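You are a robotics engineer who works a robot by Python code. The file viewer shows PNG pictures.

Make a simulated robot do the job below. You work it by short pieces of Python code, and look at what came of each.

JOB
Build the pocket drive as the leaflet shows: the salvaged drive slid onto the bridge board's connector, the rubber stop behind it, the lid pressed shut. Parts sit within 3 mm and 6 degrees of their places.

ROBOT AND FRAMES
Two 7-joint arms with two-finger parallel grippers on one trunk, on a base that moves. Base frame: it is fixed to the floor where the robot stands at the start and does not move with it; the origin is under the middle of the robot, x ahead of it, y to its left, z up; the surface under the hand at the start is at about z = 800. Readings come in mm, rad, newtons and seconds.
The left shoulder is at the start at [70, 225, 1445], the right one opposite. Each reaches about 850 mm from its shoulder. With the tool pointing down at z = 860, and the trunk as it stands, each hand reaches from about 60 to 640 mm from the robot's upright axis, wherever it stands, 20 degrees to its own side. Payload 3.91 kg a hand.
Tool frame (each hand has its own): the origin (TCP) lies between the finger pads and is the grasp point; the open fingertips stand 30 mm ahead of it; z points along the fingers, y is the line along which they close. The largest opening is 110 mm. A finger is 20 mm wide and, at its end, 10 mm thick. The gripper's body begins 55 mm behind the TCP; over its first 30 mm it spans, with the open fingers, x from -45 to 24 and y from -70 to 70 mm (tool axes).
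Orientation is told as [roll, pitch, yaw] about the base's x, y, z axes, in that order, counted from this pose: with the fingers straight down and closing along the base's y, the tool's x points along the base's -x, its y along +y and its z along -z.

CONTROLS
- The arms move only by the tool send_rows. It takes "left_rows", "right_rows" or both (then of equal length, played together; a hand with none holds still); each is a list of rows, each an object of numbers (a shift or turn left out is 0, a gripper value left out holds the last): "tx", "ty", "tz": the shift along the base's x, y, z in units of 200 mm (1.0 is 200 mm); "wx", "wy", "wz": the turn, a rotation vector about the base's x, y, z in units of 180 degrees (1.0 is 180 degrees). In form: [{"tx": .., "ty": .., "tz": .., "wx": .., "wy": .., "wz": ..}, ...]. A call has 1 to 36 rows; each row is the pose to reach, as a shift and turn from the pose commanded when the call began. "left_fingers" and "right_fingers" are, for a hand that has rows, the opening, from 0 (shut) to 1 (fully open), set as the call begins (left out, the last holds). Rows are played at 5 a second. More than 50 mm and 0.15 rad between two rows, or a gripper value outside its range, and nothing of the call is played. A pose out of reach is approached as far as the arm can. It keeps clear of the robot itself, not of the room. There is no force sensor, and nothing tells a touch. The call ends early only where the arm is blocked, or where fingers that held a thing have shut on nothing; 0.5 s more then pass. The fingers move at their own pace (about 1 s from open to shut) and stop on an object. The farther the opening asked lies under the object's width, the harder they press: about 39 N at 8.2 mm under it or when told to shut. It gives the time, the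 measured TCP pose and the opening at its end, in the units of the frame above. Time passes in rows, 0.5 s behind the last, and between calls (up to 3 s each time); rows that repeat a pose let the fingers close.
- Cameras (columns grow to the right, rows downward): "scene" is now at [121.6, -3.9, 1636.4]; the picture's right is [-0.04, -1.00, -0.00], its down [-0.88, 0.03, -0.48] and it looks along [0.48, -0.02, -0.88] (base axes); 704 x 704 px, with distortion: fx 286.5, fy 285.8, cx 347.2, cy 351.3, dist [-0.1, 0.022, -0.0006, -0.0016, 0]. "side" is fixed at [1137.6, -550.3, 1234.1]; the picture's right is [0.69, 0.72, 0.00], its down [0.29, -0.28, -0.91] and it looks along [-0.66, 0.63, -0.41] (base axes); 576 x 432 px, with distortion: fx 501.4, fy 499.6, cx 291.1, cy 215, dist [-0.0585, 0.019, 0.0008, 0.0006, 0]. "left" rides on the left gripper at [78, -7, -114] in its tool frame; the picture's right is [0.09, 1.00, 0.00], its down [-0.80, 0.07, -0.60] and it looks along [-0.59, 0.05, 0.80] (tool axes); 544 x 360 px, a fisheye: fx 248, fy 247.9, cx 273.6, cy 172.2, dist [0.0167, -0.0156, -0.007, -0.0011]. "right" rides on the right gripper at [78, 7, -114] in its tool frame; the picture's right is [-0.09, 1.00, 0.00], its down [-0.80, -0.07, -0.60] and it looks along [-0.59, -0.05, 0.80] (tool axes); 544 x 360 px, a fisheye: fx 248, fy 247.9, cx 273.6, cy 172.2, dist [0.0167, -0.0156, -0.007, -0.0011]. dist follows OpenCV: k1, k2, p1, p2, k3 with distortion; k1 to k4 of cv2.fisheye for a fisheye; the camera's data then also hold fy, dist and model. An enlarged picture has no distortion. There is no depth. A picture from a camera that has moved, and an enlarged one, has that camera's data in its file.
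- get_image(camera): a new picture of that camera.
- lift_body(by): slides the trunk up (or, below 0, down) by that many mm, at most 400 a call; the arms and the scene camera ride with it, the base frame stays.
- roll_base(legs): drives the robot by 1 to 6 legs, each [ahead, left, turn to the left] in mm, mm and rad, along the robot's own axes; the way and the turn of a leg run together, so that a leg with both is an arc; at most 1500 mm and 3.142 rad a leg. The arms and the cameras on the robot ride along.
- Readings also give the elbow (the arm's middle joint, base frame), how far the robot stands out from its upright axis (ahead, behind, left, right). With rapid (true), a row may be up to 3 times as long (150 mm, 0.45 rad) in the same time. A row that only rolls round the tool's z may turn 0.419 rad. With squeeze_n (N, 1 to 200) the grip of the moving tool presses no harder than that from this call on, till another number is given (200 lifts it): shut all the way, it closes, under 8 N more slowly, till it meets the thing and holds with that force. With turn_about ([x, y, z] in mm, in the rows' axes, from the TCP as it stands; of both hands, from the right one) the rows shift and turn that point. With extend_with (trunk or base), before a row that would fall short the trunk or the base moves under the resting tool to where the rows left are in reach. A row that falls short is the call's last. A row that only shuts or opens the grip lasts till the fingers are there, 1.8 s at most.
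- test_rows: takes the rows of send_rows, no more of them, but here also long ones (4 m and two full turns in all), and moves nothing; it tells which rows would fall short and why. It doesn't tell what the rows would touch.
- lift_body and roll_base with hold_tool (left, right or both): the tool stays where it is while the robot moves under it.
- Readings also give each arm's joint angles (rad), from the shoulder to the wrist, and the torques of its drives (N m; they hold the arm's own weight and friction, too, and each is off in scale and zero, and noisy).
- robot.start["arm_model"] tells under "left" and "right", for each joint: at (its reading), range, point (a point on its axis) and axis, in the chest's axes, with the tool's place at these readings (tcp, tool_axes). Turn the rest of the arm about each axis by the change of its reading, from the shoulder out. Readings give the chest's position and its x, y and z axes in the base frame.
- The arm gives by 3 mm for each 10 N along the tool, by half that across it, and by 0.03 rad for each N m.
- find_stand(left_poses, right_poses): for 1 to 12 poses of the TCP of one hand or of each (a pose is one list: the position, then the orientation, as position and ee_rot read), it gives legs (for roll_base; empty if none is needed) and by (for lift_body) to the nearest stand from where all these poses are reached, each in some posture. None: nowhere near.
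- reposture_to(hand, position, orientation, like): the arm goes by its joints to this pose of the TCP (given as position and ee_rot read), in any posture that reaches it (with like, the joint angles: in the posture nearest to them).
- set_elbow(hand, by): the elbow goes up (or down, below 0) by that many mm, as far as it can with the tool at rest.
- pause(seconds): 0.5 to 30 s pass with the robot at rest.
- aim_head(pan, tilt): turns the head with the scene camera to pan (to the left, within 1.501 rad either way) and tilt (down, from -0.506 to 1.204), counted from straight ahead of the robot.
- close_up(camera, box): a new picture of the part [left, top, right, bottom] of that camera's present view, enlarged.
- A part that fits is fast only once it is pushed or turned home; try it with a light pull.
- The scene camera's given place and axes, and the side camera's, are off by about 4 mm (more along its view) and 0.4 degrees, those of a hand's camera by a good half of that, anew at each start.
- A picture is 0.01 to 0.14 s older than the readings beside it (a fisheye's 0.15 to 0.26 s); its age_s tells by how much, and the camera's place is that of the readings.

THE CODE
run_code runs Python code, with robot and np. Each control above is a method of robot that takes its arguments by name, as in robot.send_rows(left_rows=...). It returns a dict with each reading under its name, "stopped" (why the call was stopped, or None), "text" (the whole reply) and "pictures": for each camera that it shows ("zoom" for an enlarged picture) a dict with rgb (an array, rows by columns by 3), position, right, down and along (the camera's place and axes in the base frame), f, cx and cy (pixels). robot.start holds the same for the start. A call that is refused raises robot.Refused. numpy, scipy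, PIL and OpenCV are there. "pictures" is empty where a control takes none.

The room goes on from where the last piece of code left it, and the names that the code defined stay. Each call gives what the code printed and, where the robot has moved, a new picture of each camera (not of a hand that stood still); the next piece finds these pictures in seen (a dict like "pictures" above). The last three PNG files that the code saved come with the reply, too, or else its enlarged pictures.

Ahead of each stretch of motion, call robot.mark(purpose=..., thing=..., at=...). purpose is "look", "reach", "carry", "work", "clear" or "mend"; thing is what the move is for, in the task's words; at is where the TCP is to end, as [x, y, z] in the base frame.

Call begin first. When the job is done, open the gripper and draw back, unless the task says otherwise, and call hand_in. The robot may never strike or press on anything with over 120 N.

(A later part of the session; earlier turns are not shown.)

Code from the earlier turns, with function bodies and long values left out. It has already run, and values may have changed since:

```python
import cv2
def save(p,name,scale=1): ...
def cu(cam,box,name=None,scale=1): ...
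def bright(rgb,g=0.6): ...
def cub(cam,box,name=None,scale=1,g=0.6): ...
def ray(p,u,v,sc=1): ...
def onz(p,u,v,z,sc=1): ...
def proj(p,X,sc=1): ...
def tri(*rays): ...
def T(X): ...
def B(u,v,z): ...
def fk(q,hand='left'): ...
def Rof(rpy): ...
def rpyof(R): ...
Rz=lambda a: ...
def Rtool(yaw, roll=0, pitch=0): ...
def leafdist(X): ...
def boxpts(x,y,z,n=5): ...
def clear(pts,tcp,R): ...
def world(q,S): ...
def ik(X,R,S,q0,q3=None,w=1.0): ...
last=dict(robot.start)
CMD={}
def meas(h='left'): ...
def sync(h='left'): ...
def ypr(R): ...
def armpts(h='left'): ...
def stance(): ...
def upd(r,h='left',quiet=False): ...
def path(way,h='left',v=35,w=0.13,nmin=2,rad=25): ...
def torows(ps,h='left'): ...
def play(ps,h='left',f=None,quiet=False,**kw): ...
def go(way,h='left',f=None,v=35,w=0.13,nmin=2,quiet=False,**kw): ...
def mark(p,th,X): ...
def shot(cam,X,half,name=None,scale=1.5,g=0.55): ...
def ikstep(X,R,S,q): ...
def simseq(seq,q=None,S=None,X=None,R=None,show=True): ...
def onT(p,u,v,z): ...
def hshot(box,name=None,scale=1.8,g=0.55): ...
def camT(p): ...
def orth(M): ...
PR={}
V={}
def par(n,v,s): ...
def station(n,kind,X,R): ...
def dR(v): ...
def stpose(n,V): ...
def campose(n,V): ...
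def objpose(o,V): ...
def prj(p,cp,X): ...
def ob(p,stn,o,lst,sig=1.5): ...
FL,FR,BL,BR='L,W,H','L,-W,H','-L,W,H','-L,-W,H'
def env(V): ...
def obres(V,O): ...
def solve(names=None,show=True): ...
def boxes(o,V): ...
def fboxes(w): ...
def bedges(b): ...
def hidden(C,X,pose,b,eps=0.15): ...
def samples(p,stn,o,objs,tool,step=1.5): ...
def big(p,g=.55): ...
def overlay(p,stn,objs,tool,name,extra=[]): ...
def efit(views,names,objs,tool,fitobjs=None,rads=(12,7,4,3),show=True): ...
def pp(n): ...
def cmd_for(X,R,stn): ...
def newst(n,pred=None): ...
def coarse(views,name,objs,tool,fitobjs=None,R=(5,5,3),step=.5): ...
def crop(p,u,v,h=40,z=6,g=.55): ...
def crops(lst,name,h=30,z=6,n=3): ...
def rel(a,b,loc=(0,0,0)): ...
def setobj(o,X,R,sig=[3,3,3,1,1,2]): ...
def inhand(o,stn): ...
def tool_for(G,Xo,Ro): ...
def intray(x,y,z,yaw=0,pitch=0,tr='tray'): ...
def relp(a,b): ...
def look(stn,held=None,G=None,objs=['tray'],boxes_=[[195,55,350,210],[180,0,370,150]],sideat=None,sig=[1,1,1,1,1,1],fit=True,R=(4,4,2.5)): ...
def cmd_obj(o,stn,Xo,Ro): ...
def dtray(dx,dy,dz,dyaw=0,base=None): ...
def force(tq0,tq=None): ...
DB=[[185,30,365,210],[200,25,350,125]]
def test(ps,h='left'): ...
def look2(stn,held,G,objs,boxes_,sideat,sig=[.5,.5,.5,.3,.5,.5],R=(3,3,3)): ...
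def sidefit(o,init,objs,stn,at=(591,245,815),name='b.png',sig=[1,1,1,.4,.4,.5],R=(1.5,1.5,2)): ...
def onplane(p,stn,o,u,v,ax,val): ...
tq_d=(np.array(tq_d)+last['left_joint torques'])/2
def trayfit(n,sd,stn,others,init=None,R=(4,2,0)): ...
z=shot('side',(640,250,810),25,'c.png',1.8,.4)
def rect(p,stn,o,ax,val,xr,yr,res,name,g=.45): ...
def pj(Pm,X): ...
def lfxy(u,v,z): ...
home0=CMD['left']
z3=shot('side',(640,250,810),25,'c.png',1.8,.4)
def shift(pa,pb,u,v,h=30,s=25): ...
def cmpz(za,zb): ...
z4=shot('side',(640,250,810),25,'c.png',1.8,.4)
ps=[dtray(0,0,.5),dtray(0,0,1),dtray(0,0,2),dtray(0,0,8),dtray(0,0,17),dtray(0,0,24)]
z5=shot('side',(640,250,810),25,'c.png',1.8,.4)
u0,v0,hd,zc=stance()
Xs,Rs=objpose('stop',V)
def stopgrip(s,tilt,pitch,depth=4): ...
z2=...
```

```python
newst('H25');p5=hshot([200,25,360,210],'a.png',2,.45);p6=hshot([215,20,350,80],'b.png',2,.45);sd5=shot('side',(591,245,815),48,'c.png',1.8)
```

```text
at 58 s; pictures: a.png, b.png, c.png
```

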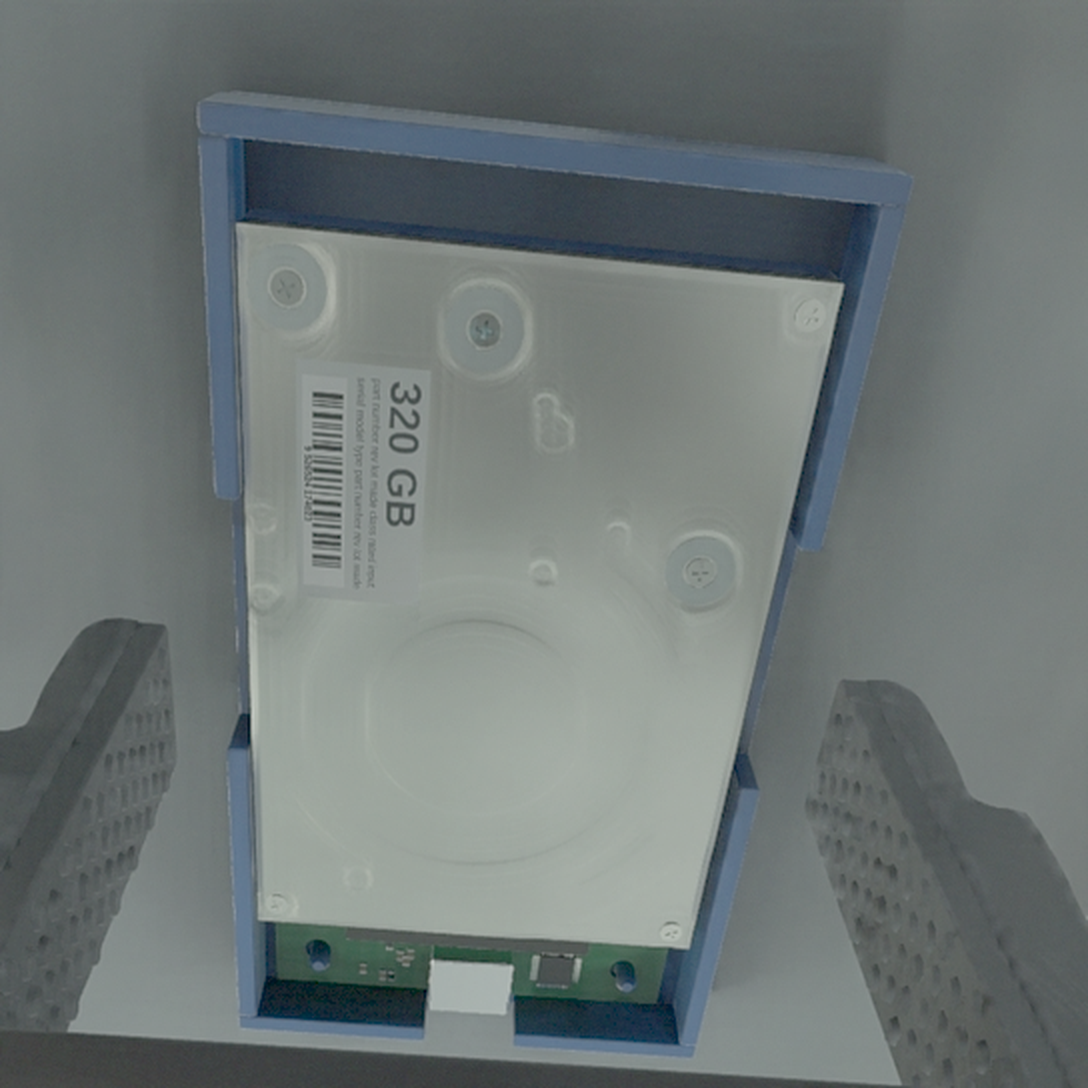

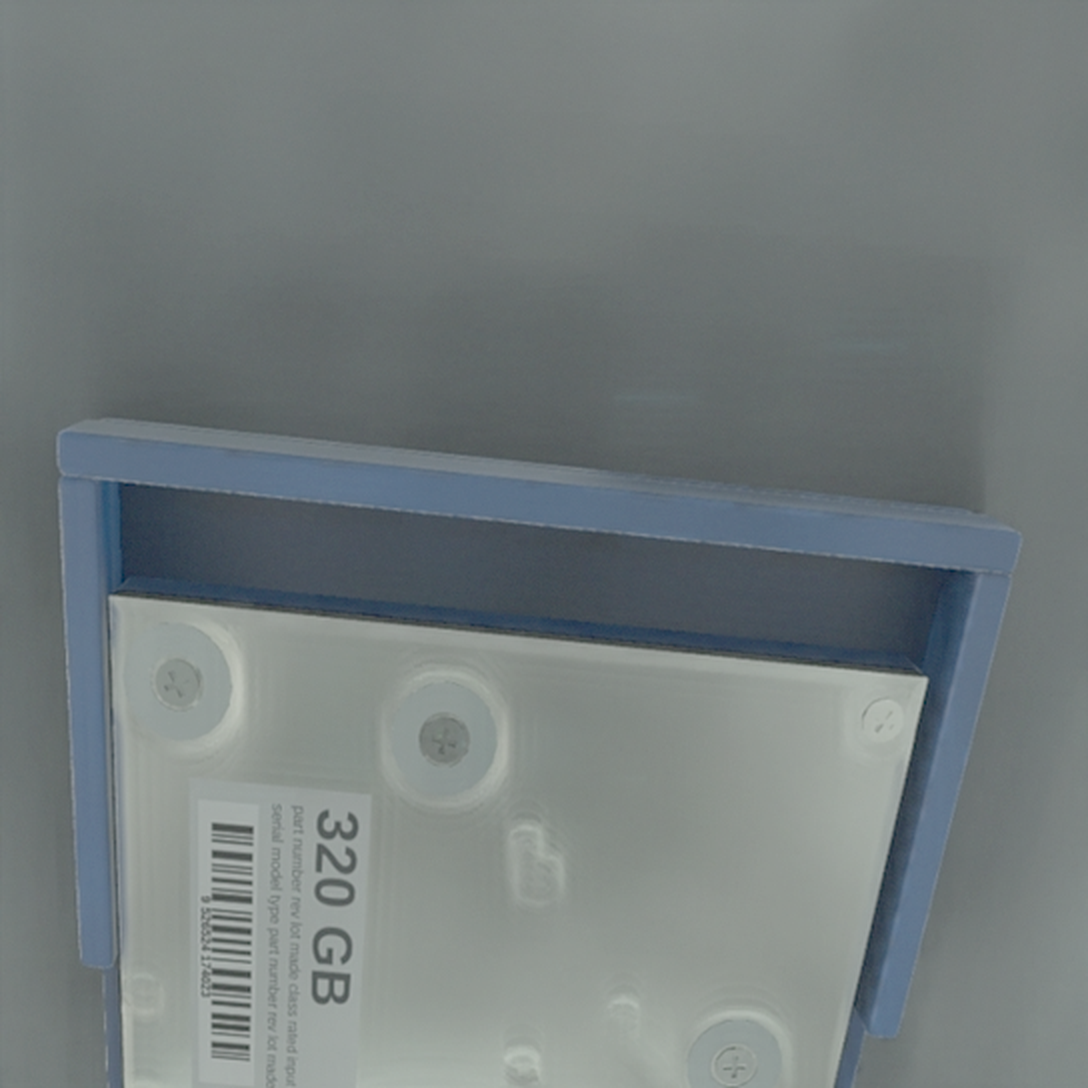

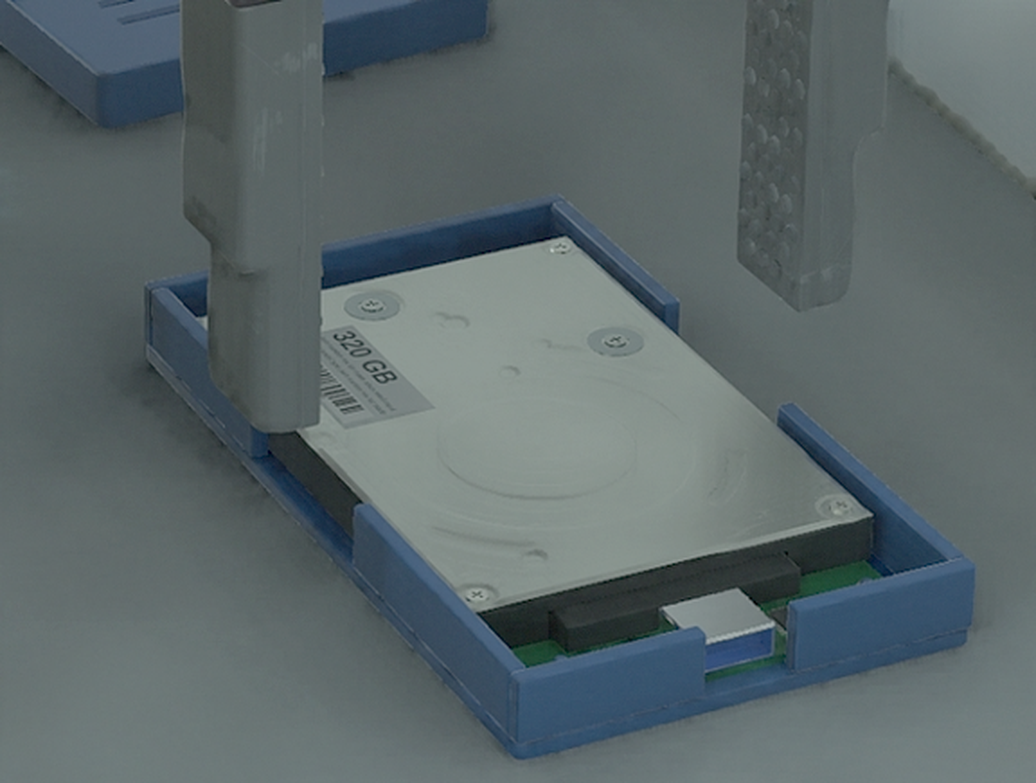

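```python
PR['H25']=(PR['H25'][0],np.array([3,3,3,.3,.3,.3]))
setobj('tray_25',*objpose('tray_21',V),[5,5,.02,.01,.01,3]);setobj('drive_25',*intray(-5.3,0,12.3,tr='tray_21'),[3,3,1,.01,.01,2])
ob(p5,'H25','tray_25',[(BR,196,102),(BL,914,175),('t-L,t-W,H',229,138),('t-L,W-t,H',881,205),('g2,-W,H',215,498),('g2,W,H',820,551),('g1,-W,H',229,747),('g1,W,H',759,790),(FR,241,1027),(FL,693,1055),('px,-py,pz',320,965),('px,py,pz',627,987)])
ob(p5,'H25','drive_25',[('-dl,-dw,0',235,223),('-dl,dw,0',844,283),('dl,-dw,0',257,920),('dl,dw,0',690,949)])
ob(sd5,'side','drive_25',[('dl,-dw,0',473,615),('dl,dw,0',874,514),('-dl,dw,0',570,235)])
ob(sd5,'side','tray_25',[(FL,974,563),(FR,516,682),(BL,561,196),(BR,145,284)])
solve(['H25','tray_25','drive_25'],show=False);al=['tray_25','drive_25']
efit([(p5,'H25'),(p6,'H25'),(sd5,'side')],['H25','tray_25','drive_25'],al,'H25',rads=(3,3));relp('drive_25','tray_25')
print([onplane(p6,'H25','tray_25',u,v,2,z_) for u,v,z_ in [(130,482,13.7),(950,570,13.7),(130,577,3.9),(905,656,3.9),(109,595,12.3),(927,676,12.3)]])
# finer wrist shapes
g7=shot('side',(590,265,1010),60,'a.png',1.8);g8=shot('scene',(570,265,1010),45,'b.png',1.4)
station('sc2','cam',*camT(g8))
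ap=armpts();X,R=meas();dd=X-(ap[6]+135*R[:,2]);ap=ap+dd
for pic,s_,nm in [(g7,'side','a.png'),(g8,'sc2','b.png')]: overlay(pic,s_,[],None,nm,extra=list(ap[4:])+[X+R@np.array([78,-7,-114])])
print(dd,ap[3:],g7['f']*1.8/np.linalg.norm(ap[5]-campose('side',V)[0]),g8['f']*1.4/np.linalg.norm(ap[5]-campose('sc2',V)[0]))
```

```text
rms 1.05 bad [('H25', 'tray_25', '-L,-W,H', [1.4, 1.4]), ('H25', 'tray_25', '-L,W,H', [-0.7, 2.8]), ('H25', 'tray_25', 't-L,t-W,H', [-2.3, -0.7])]
[('H25', 'tray_25', 747, 0.97), ('H25', 'drive_25', 343, 0.47), ('H25', 'tray_25', 392, 1.12), ('H25', 'drive_25', 159, 0.63), ('side', 'tray_25', 1089, 0.53), ('side', 'drive_25', 237, 0.3)]
H25 [-1.2  -0.35  0.06  0.26 -0.08 -0.15]
tray_25 [592.32 245.92 800.13   0.     0.01   3.52]
drive_25 [587.39 245.09 812.24   0.     0.01   3.5 ]
drive_25 in tray_25 [-4.97 -0.53 12.12] [-0.   -0.   -0.01]
[array([-63.28, -32.98,  13.7 ]), array([-63.08,  33.49,  13.7 ]), array([-54.96, -34.73,   3.9 ]), array([-54.89,  33.88,   3.9 ]), array([-54.82, -35.16,  12.3 ]), array([-54.88,  33.99,  12.3 ])]
[ 4.01 -2.37 -1.19] [[ 249.68  250.38 1059.42]
 [ 531.96  291.71 1044.75]
 [ 590.52  244.82 1046.5 ]
 [ 590.82  244.9   991.5 ]] 5.6185704132835514 4.381957717630318
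at 58 s; pictures: a.png, b.png
```

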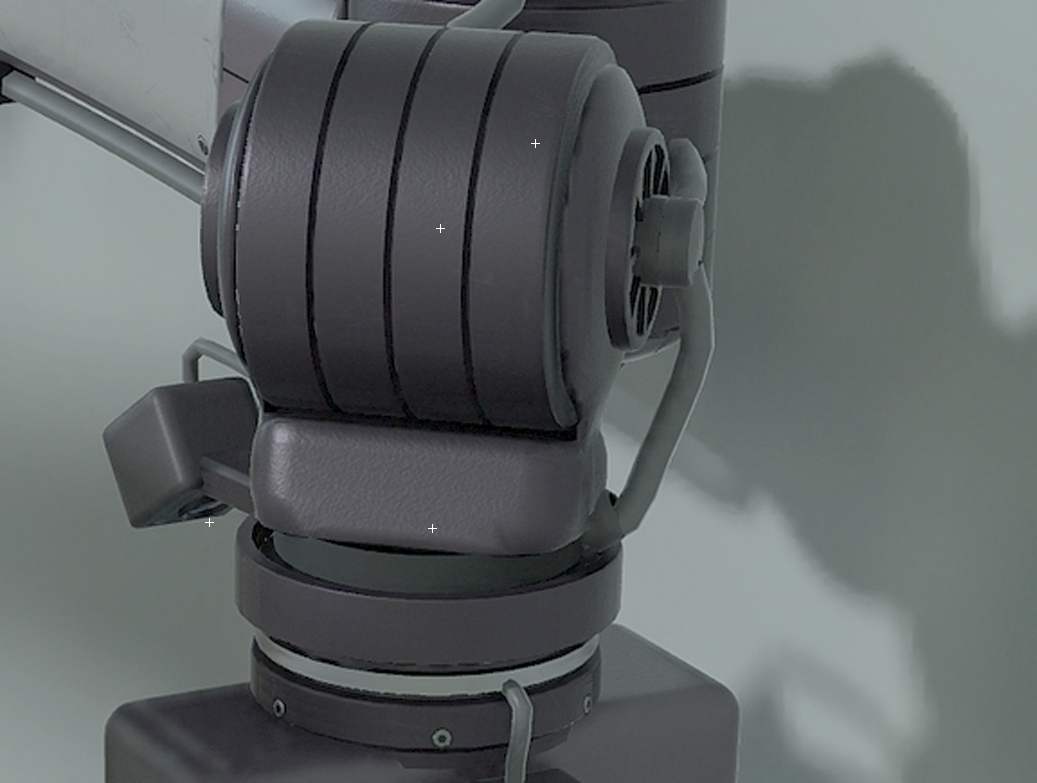

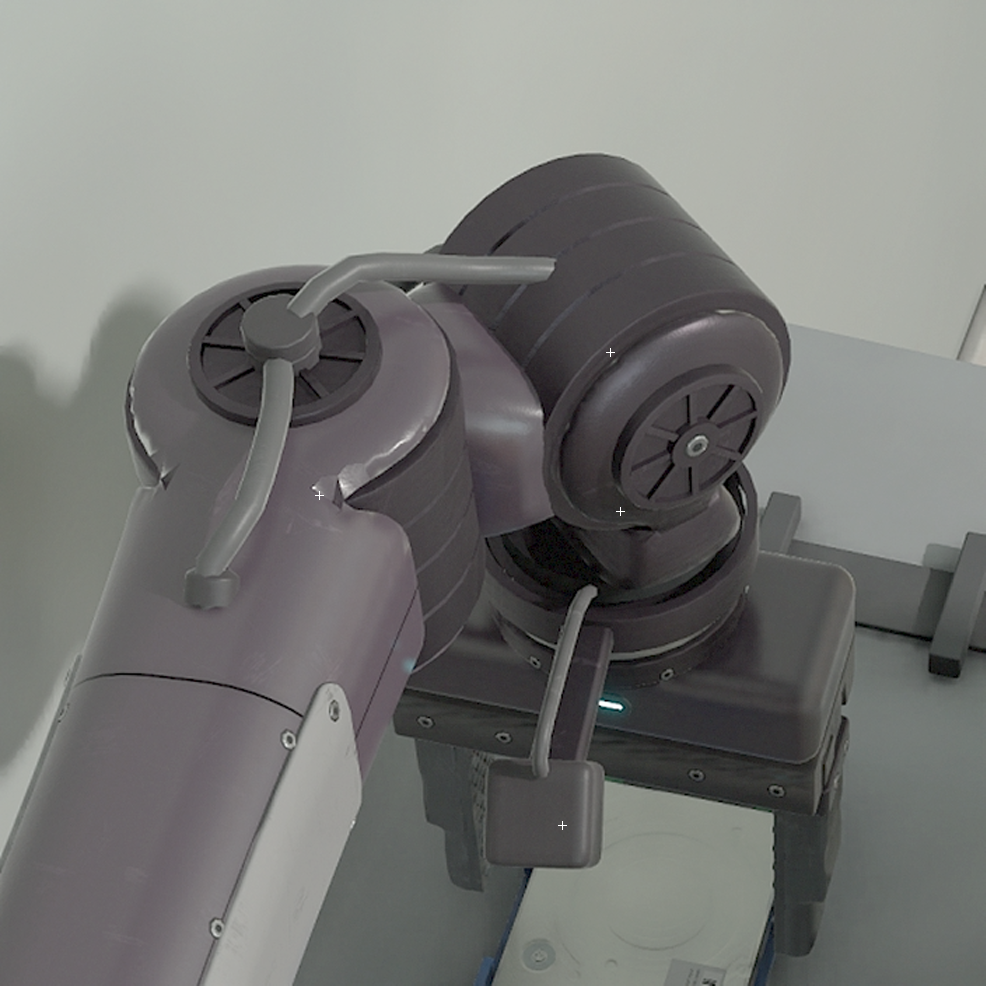

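```python
Xg,Rg=stopgrip(24,12,4);print(Xg,ypr(Rg))
mid=(np.array([722,222,868.]),Rtool(80,-6,-3));u0,v0,hd,zc=stance()
simseq([('mid',*mid,None),('lift',None,None,(u0,v0,hd,1150)),('m2',(778,190,864),Rg,None),('pre',Xg+[-1,25,20],Rg,None),('pre',Xg+[0,0,12],Rg,None),('g',Xg,None,None)])
ps=path([mid],v=32,w=.14);t=test(ps)
assert 'every row' in t['text']
mark('reach','rubber stop',mid[0])
r=play(ps,f=24)
r=robot.lift_body(by=-194,hold_tool='left');upd(r);sync();print([l for l in r['text'].split('\n') if 'short' in l or 'allow' in l])
```

```text
[786.63  99.76 836.65] [ 83.06 -12.39  -2.53]
mid 0.0 [ 0.69  0.2   0.38  0.7  -0.07 -1.37  1.4 ] [ 360.  234. 1131.] wall (30, 'w') leaf (55, 'h')
lift 0.0 [ 0.75  0.18  0.37  1.18 -0.08 -1.89  1.43] [369. 223. 948.] wall (70, 'el') leaf (55, 'h')
m2 0.1 [ 1.    0.2   0.39  0.74 -0.04 -1.7   1.45] [ 412.  216. 1009.] wall (71, 'up') leaf (46, 'h')
pre 0.1 [ 1.08  0.14  0.31  0.59  0.   -1.6   1.52] [ 418.  193. 1028.] wall (71, 'up') leaf (15, 'h')
pre 0.0 [ 1.12  0.12  0.29  0.5   0.02 -1.55  1.54] [ 421.  184. 1038.] wall (71, 'up') leaf (4, 'w')
g 0.0 [ 1.12  0.12  0.29  0.47  0.02 -1.51  1.54] [ 421.  186. 1039.] wall (71, 'up') leaf (5, 'w')
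every row is in reach
t 61.7 stopped None TCP [719.91 220.64 868.5 ] yaw,roll,pitch [79.74 -6.16 -3.06] w 24.5 err [-2.09 -1.36  0.5 ]
 q [ 0.67  0.18  0.39  0.76 -0.04 -1.39  1.37] tq [16.72  4.4  -0.67  8.91 -0.07  0.07 -0.07] elbow [ 351.71  232.02 1125.4 ] stance [   6.66   54.52  -20.54 1344.3 ]
 clr {'up': (70, 88), 'el': (71, 78), 'fo': (80, 95), 'w': (76, 93), 'n': (86, 103), 'h': (90, 54)}
t 65.2 stopped None TCP [722.22 222.37 868.5 ] yaw,roll,pitch [79.74 -6.16 -3.06] w 24.5 err [0.22 0.37 0.5 ]
 q [ 0.74  0.17  0.39  1.2  -0.1  -1.9   1.44] tq [17.01  4.23 -0.93  7.97 -0.13  0.14 -0.11] elbow [364.83 220.39 948.3 ] stance [   6.02   55.01  -20.54 1150.5 ]
 clr {'up': (70, 84), 'el': (81, 100), 'fo': (78, 103), 'w': (74, 95), 'n': (85, 104), 'h': (89, 56)}
[]
at 65 s; pictures: scene, right, left, side
```

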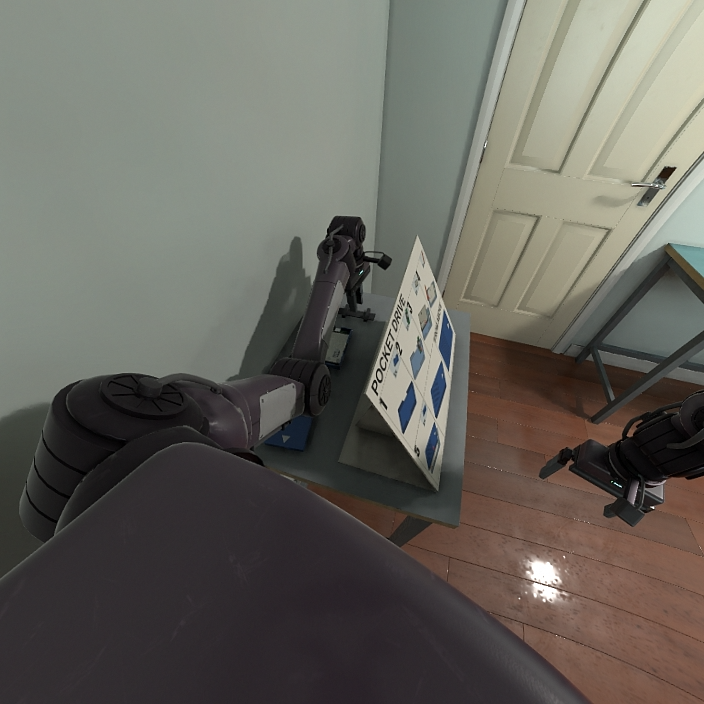

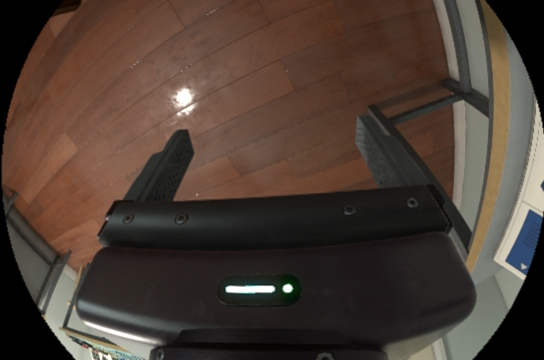

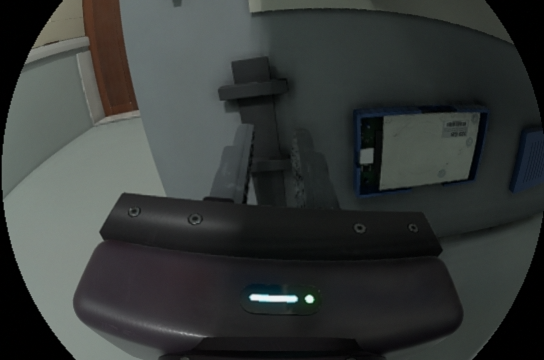

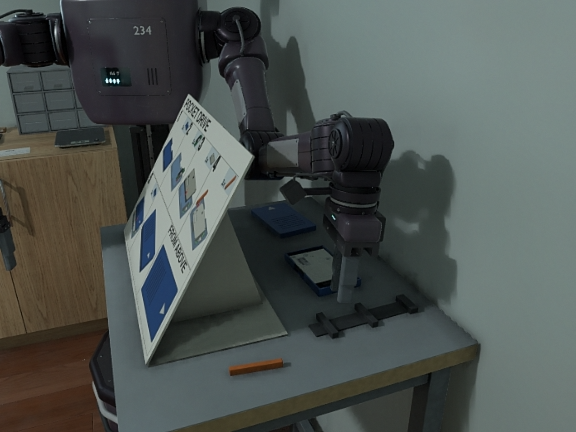

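```python
pre=Xg+[1,8,8]
way=[((787,190,860),Rg),(Xg+[4,40,14],Rg,22),(pre+[0,3,1],Rg,14),(pre,Rg,3)]
simseq([(str(i),w_[0],w_[1],None) for i,w_ in enumerate(way)])
ps=path(way,v=26);t=test(ps+[(Xg+[2,-1,-1],Rg)])
assert 'every row' in t['text']
mark('reach','rubber stop',Xg)
r=play(ps+[ps[-1]])
newst('H26');e1=hshot([190,20,360,200],'a.png');e2=shot('side',(786,80,815),40,'b.png',1.8);e3=shot('scene',(730,110,1030),40,'c.png',1.3)
overlay(e1,'H26',['stop'],'H26','a.png');overlay(e2,'side',['stop'],'H26','b.png')
```

```text
0 0.0 [ 1.04  0.22  0.38  0.65 -0.05 -1.65  1.47] [ 419.  220. 1021.] wall (70, 'up') leaf (50, 'h')
1 0.0 [ 1.09  0.17  0.33  0.54 -0.02 -1.58  1.51] [ 422.  202. 1033.] wall (70, 'up') leaf (23, 'h')
2 0.0 [ 1.1   0.13  0.3   0.52 -0.   -1.55  1.54] [ 421.  190. 1034.] wall (70, 'up') leaf (15, 'w')
3 0.0 [ 1.1   0.13  0.3   0.51  0.   -1.55  1.54] [ 421.  189. 1035.] wall (70, 'up') leaf (13, 'w')
every row is in reach
t 68.1 stopped None TCP [787.96 107.89 843.8 ] yaw,roll,pitch [ 83.19 -12.25  -2.39] w 24.5 err [ 0.33  0.13 -0.85]
 q [ 1.09  0.12  0.3   0.55  0.03 -1.57  1.52] tq [21.64  1.78 -0.46  8.6  -0.35  0.   -0.13] elbow [ 416.99  188.38 1035.  ] stance [   6.3    54.59  -20.54 1150.5 ]
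 clr {'up': (70, 38), 'el': (115, 28), 'fo': (135, 21), 'w': (163, 14), 'n': (178, 31), 'h': (195, 20)}
at 68 s; pictures: scene, left, side, c.png, a.png, b.png
```

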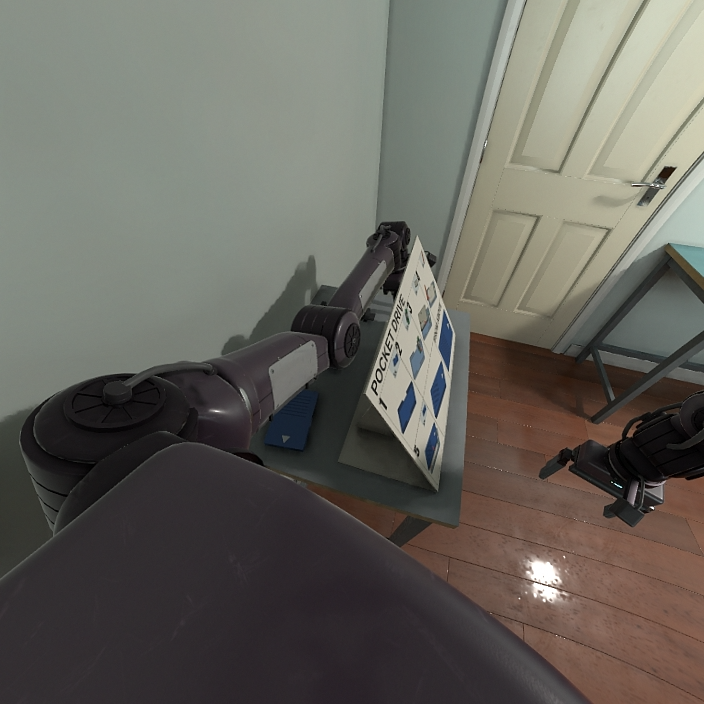

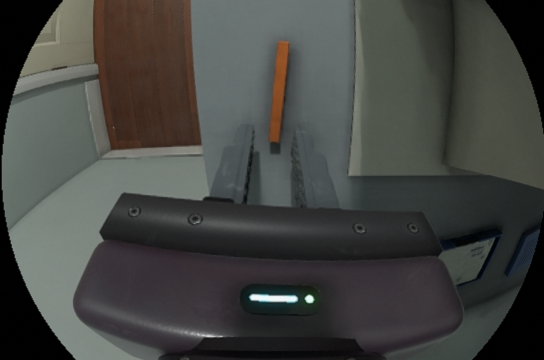

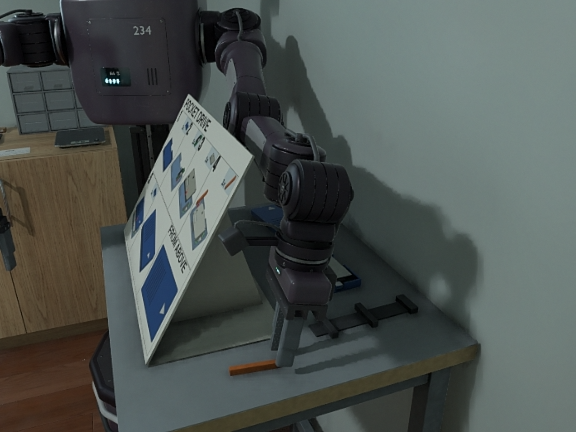

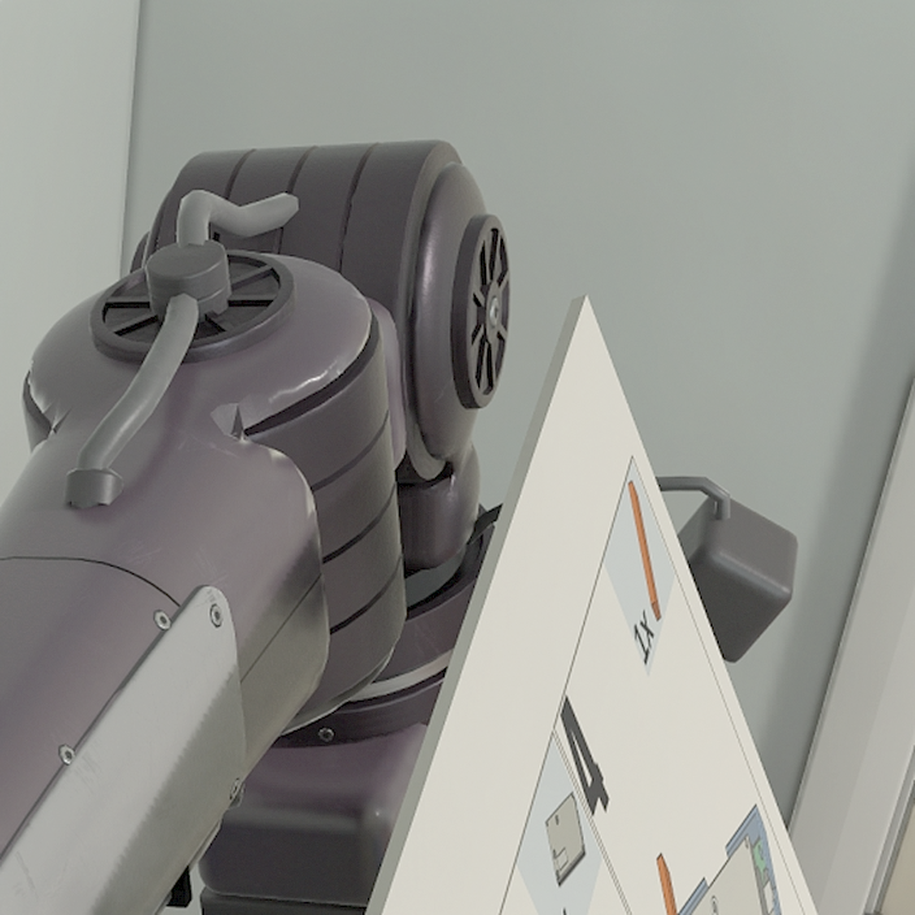

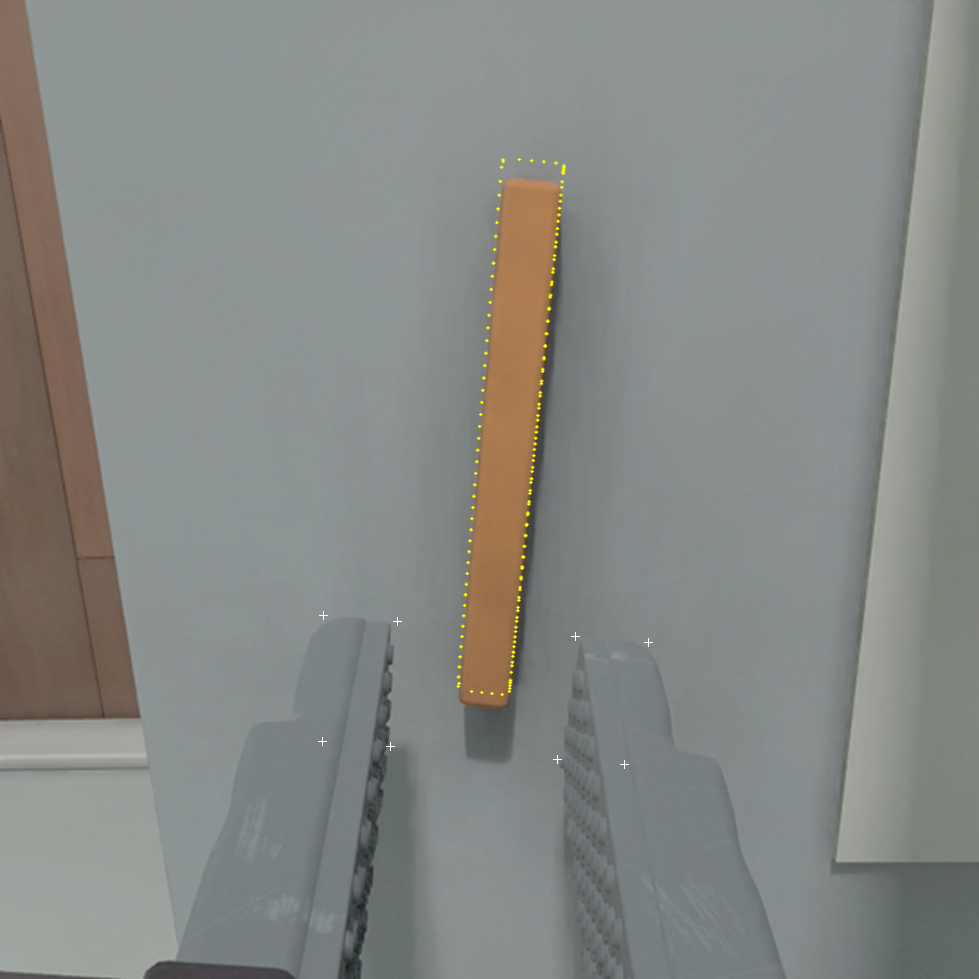

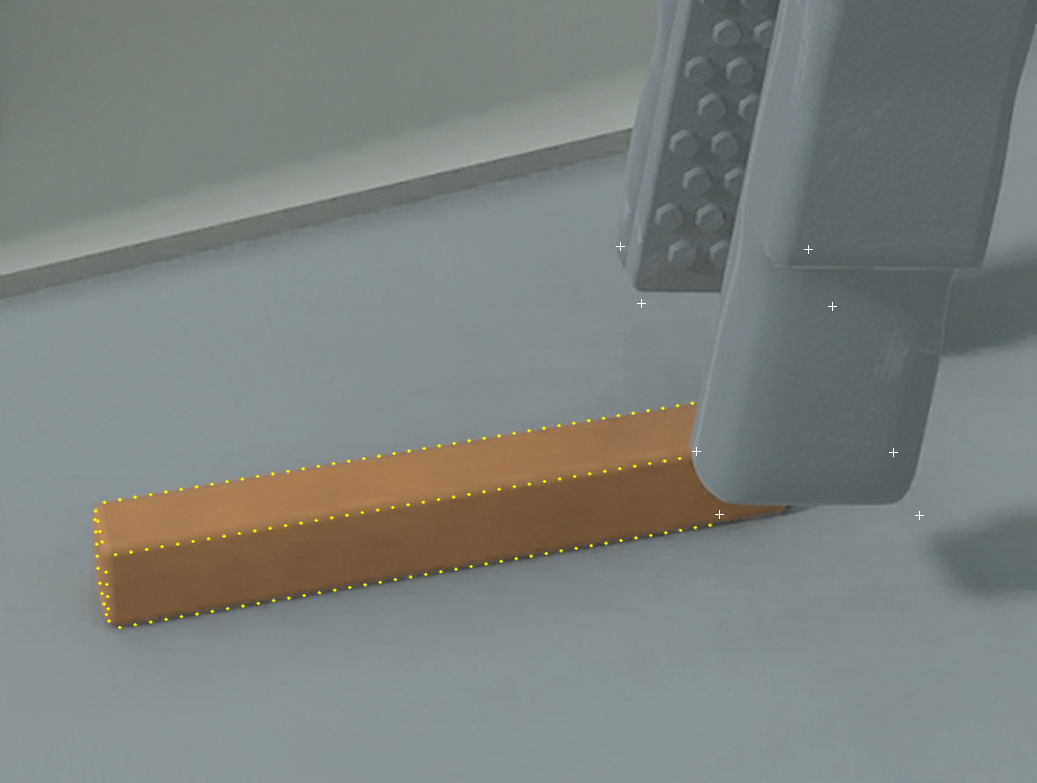

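```python
Xg,Rg=stopgrip(22.5,12,4);X,R=CMD['left'];X1=X+(Xg-np.array([788,107.5,844.4]))
ps=path([(X1+[0,1,1.5],R,5),(X1,R,1.5)])
r=play(ps+[ps[-1]],f=15)
newst('H27');e1=hshot([205,35,350,180],'a.png');e2=shot('side',(786,80,815),40,'b.png',1.8)
overlay(e1,'H27',['stop'],'H27','a.png');overlay(e2,'side',['stop'],'H27','b.png');print(rel('H27','stop',(10,0,30)))
```

```text
t 69.7 stopped None TCP [785.51  97.43 836.5 ] yaw,roll,pitch [ 83.11 -12.18  -2.27] w 15.7 err [-0.56 -1.1  -0.39]
 q [ 1.09  0.11  0.29  0.53  0.04 -1.54  1.52] tq [21.41  1.02 -1.1   9.02 -0.2   0.05 -0.06] elbow [ 411.98  184.54 1031.4 ] stance [   4.83   54.73  -20.54 1151.2 ]
 clr {'up': (70, 35), 'el': (119, 25), 'fo': (139, 16), 'w': (172, 8), 'n': (188, 25), 'h': (205, 19)}
[-1.1  11.86  8.85]
at 70 s; pictures: scene, left, side, a.png, b.png
```

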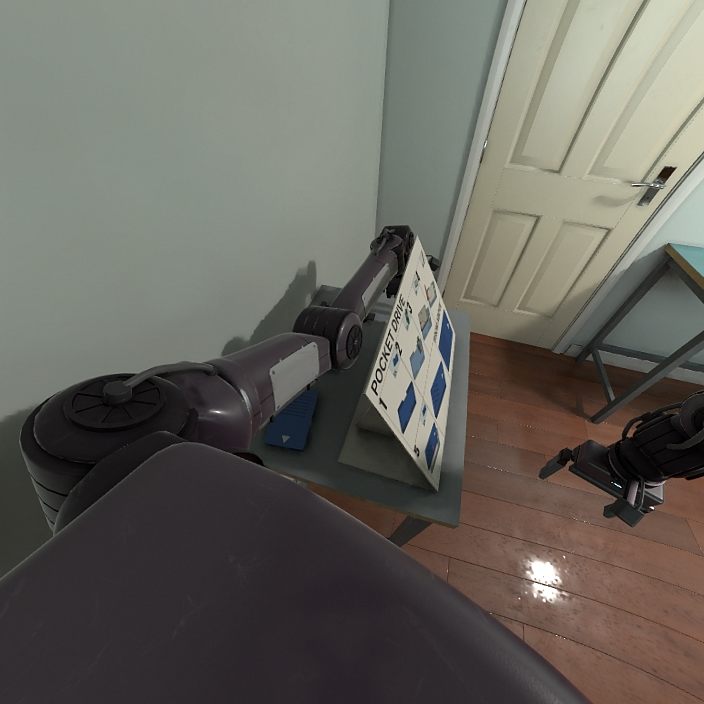

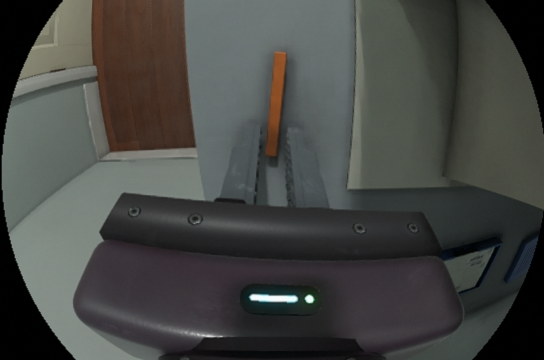

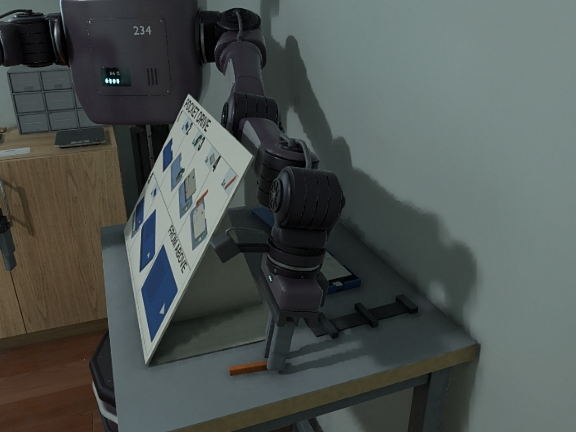

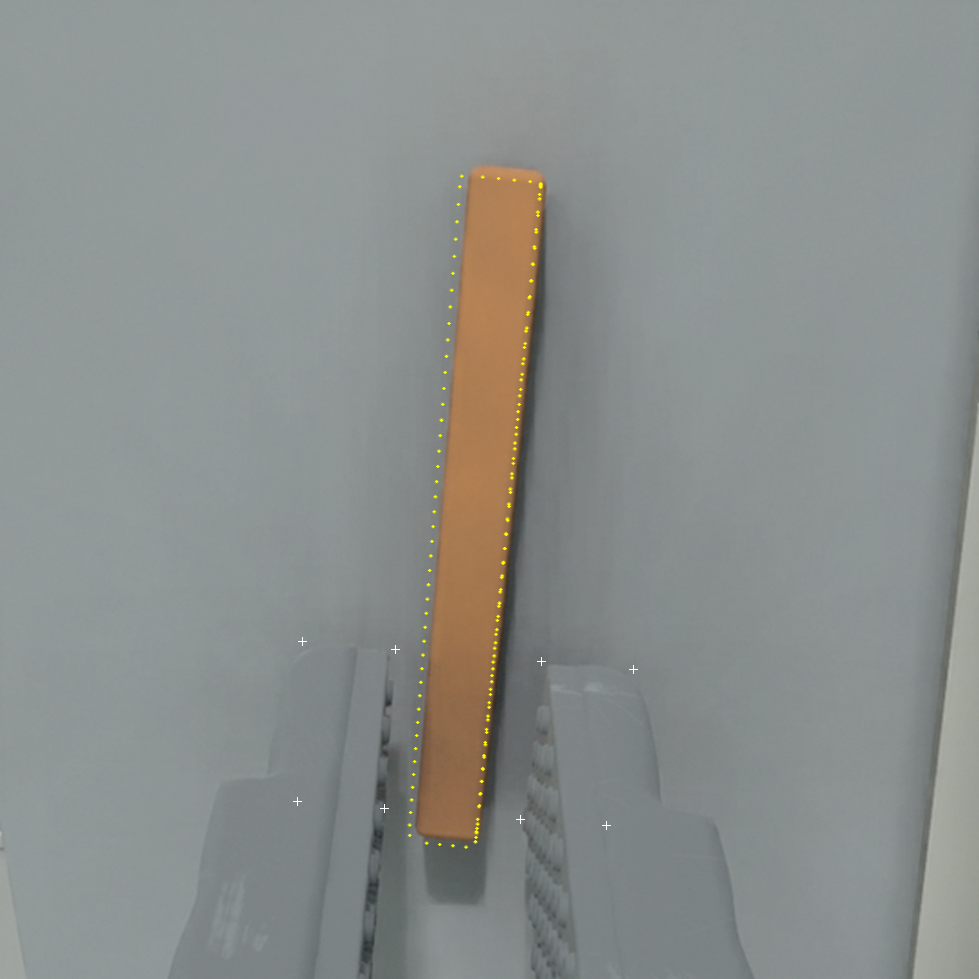

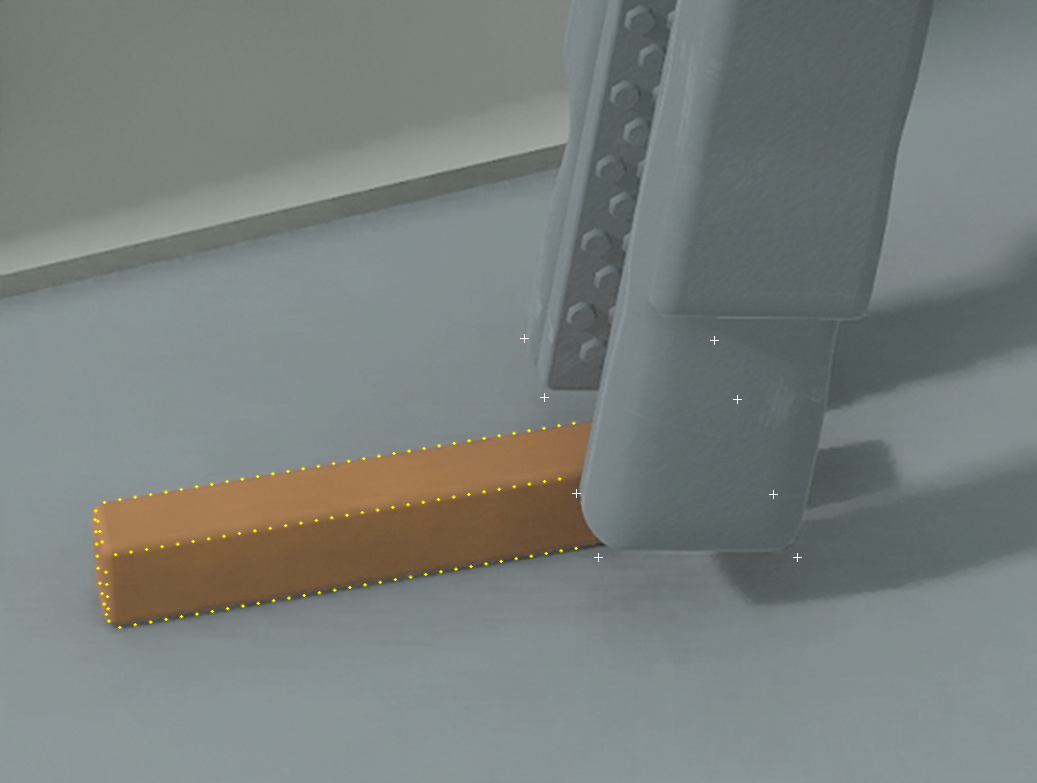

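```python
X,R=CMD['left'];X1=X+[0.6,-.5,-0.5]
r=play([(X1,R)]*5,f=0,squeeze_n=15)
newst('H28');e1=hshot([205,35,350,180],'a.png');e2=shot('side',(786,80,815),40,'b.png',1.8)
overlay(e1,'H28',['stop'],'H28','a.png');overlay(e2,'side',['stop'],'H28','b.png');print(rel('H28','stop',(-10,0,30)))
```

```text
t 71.7 stopped None TCP [787.52  97.3  837.7 ] yaw,roll,pitch [ 83.08 -12.17  -2.15] w 6.4 err [ 0.85 -0.73  1.31]
 q [ 1.11  0.11  0.29  0.5   0.04 -1.53  1.52] tq [20.86  1.22 -0.67  8.56 -0.25 -0.02 -0.08] elbow [ 418.49  184.02 1038.  ] stance [   4.74   54.69  -20.54 1151.3 ]
 clr {'up': (70, 33), 'el': (119, 23), 'fo': (139, 15), 'w': (173, 8), 'n': (189, 25), 'h': (205, 21)}
[ 1.1  31.54  5.95]
at 72 s; pictures: scene, left, side, a.png, b.png
```

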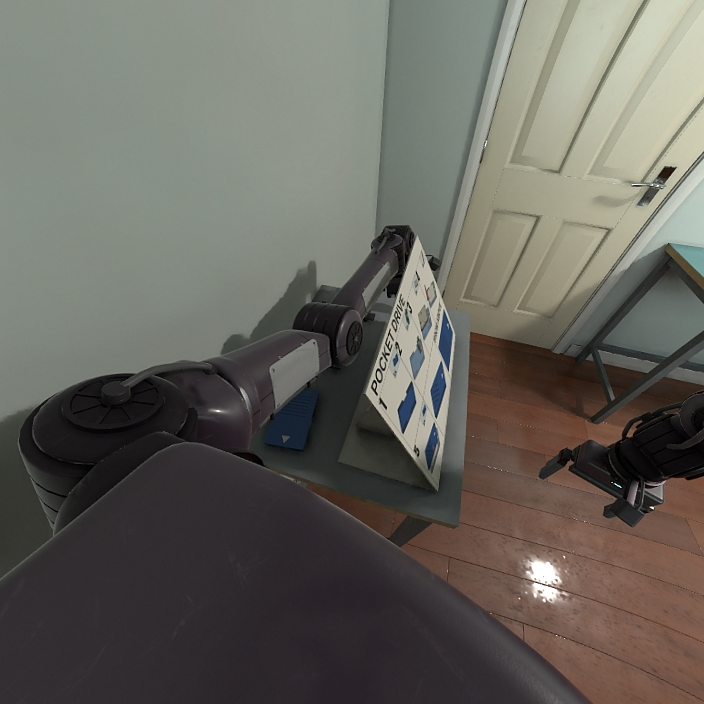

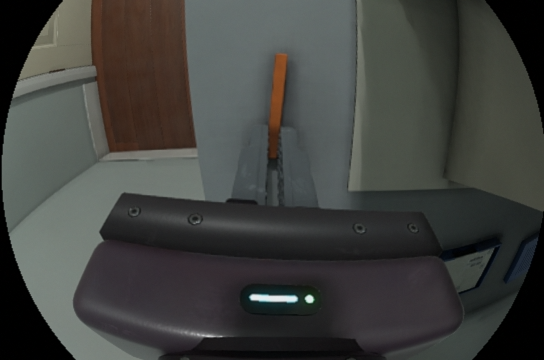

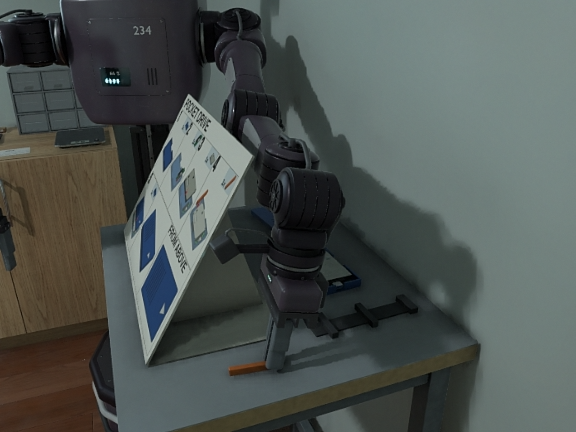

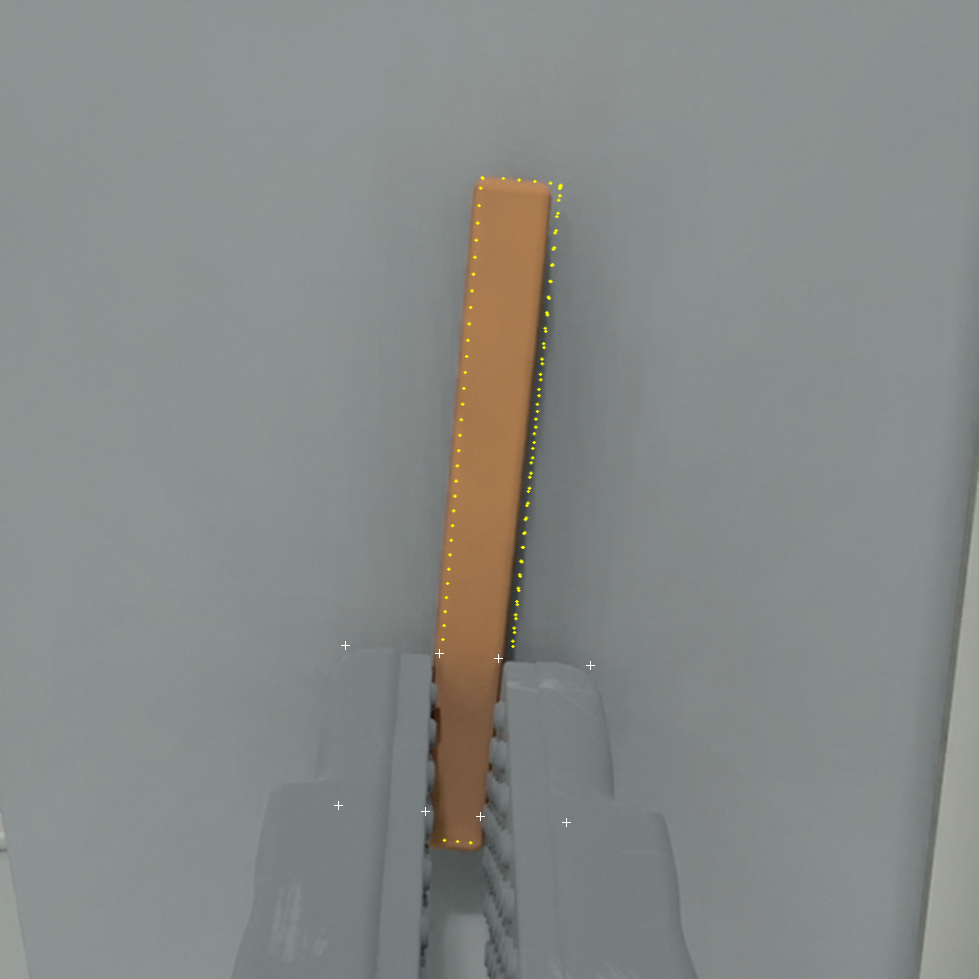

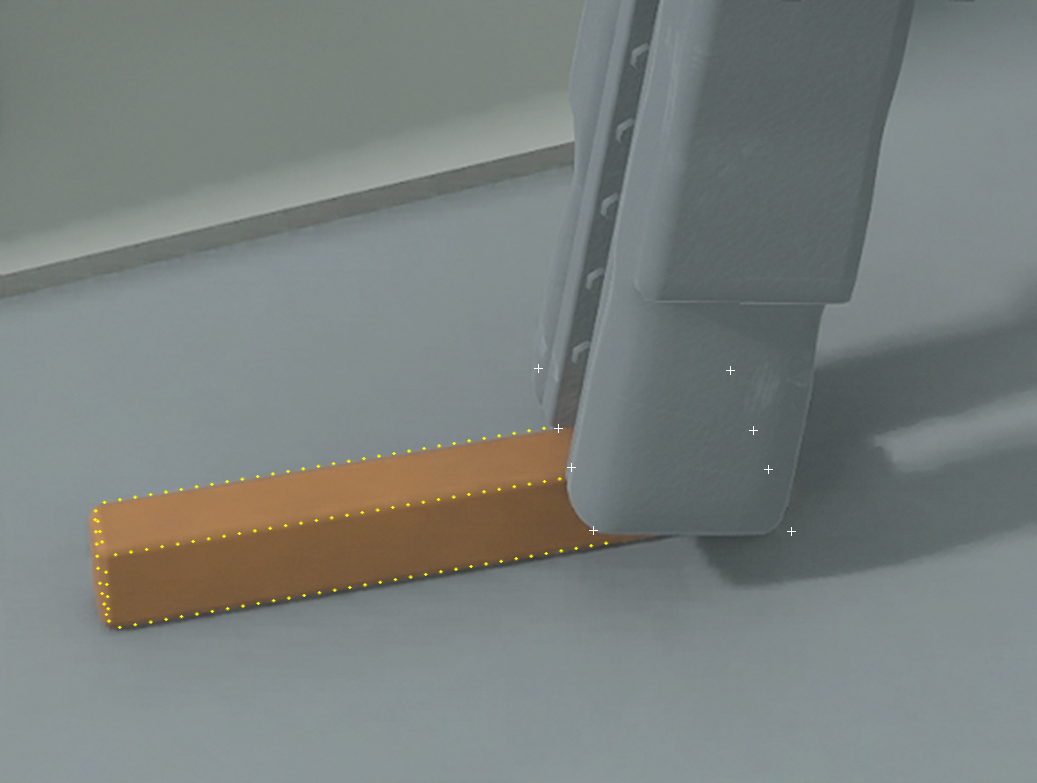

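```python
X,R=CMD['left']
mark('carry','rubber stop',(788,150,846))
r=go([(X+[0,1,5],R,3),((788,150,846),R,20)])
newst('H29');e3=hshot([205,35,350,180],'a.png');e4=shot('side',(786,125,825),45,'b.png',1.8)
```

```text
t 73.2 stopped None TCP [787.54 148.93 845.  ] yaw,roll,pitch [ 83.12 -12.21  -2.04] w 6.4 err [-0.46 -1.07 -1.  ]
 q [ 1.06  0.17  0.34  0.6   0.02 -1.61  1.46] tq [21.07  2.47 -0.72  8.54 -0.33  0.06 -0.13] elbow [ 418.23  205.06 1024.6 ] stance [   4.77   55.14  -20.54 1151.3 ]
 clr {'up': (70, 57), 'el': (98, 47), 'fo': (118, 56), 'w': (124, 51), 'n': (135, 66), 'h': (154, 28)}
at 73 s; pictures: scene, left, side, a.png, b.png
```

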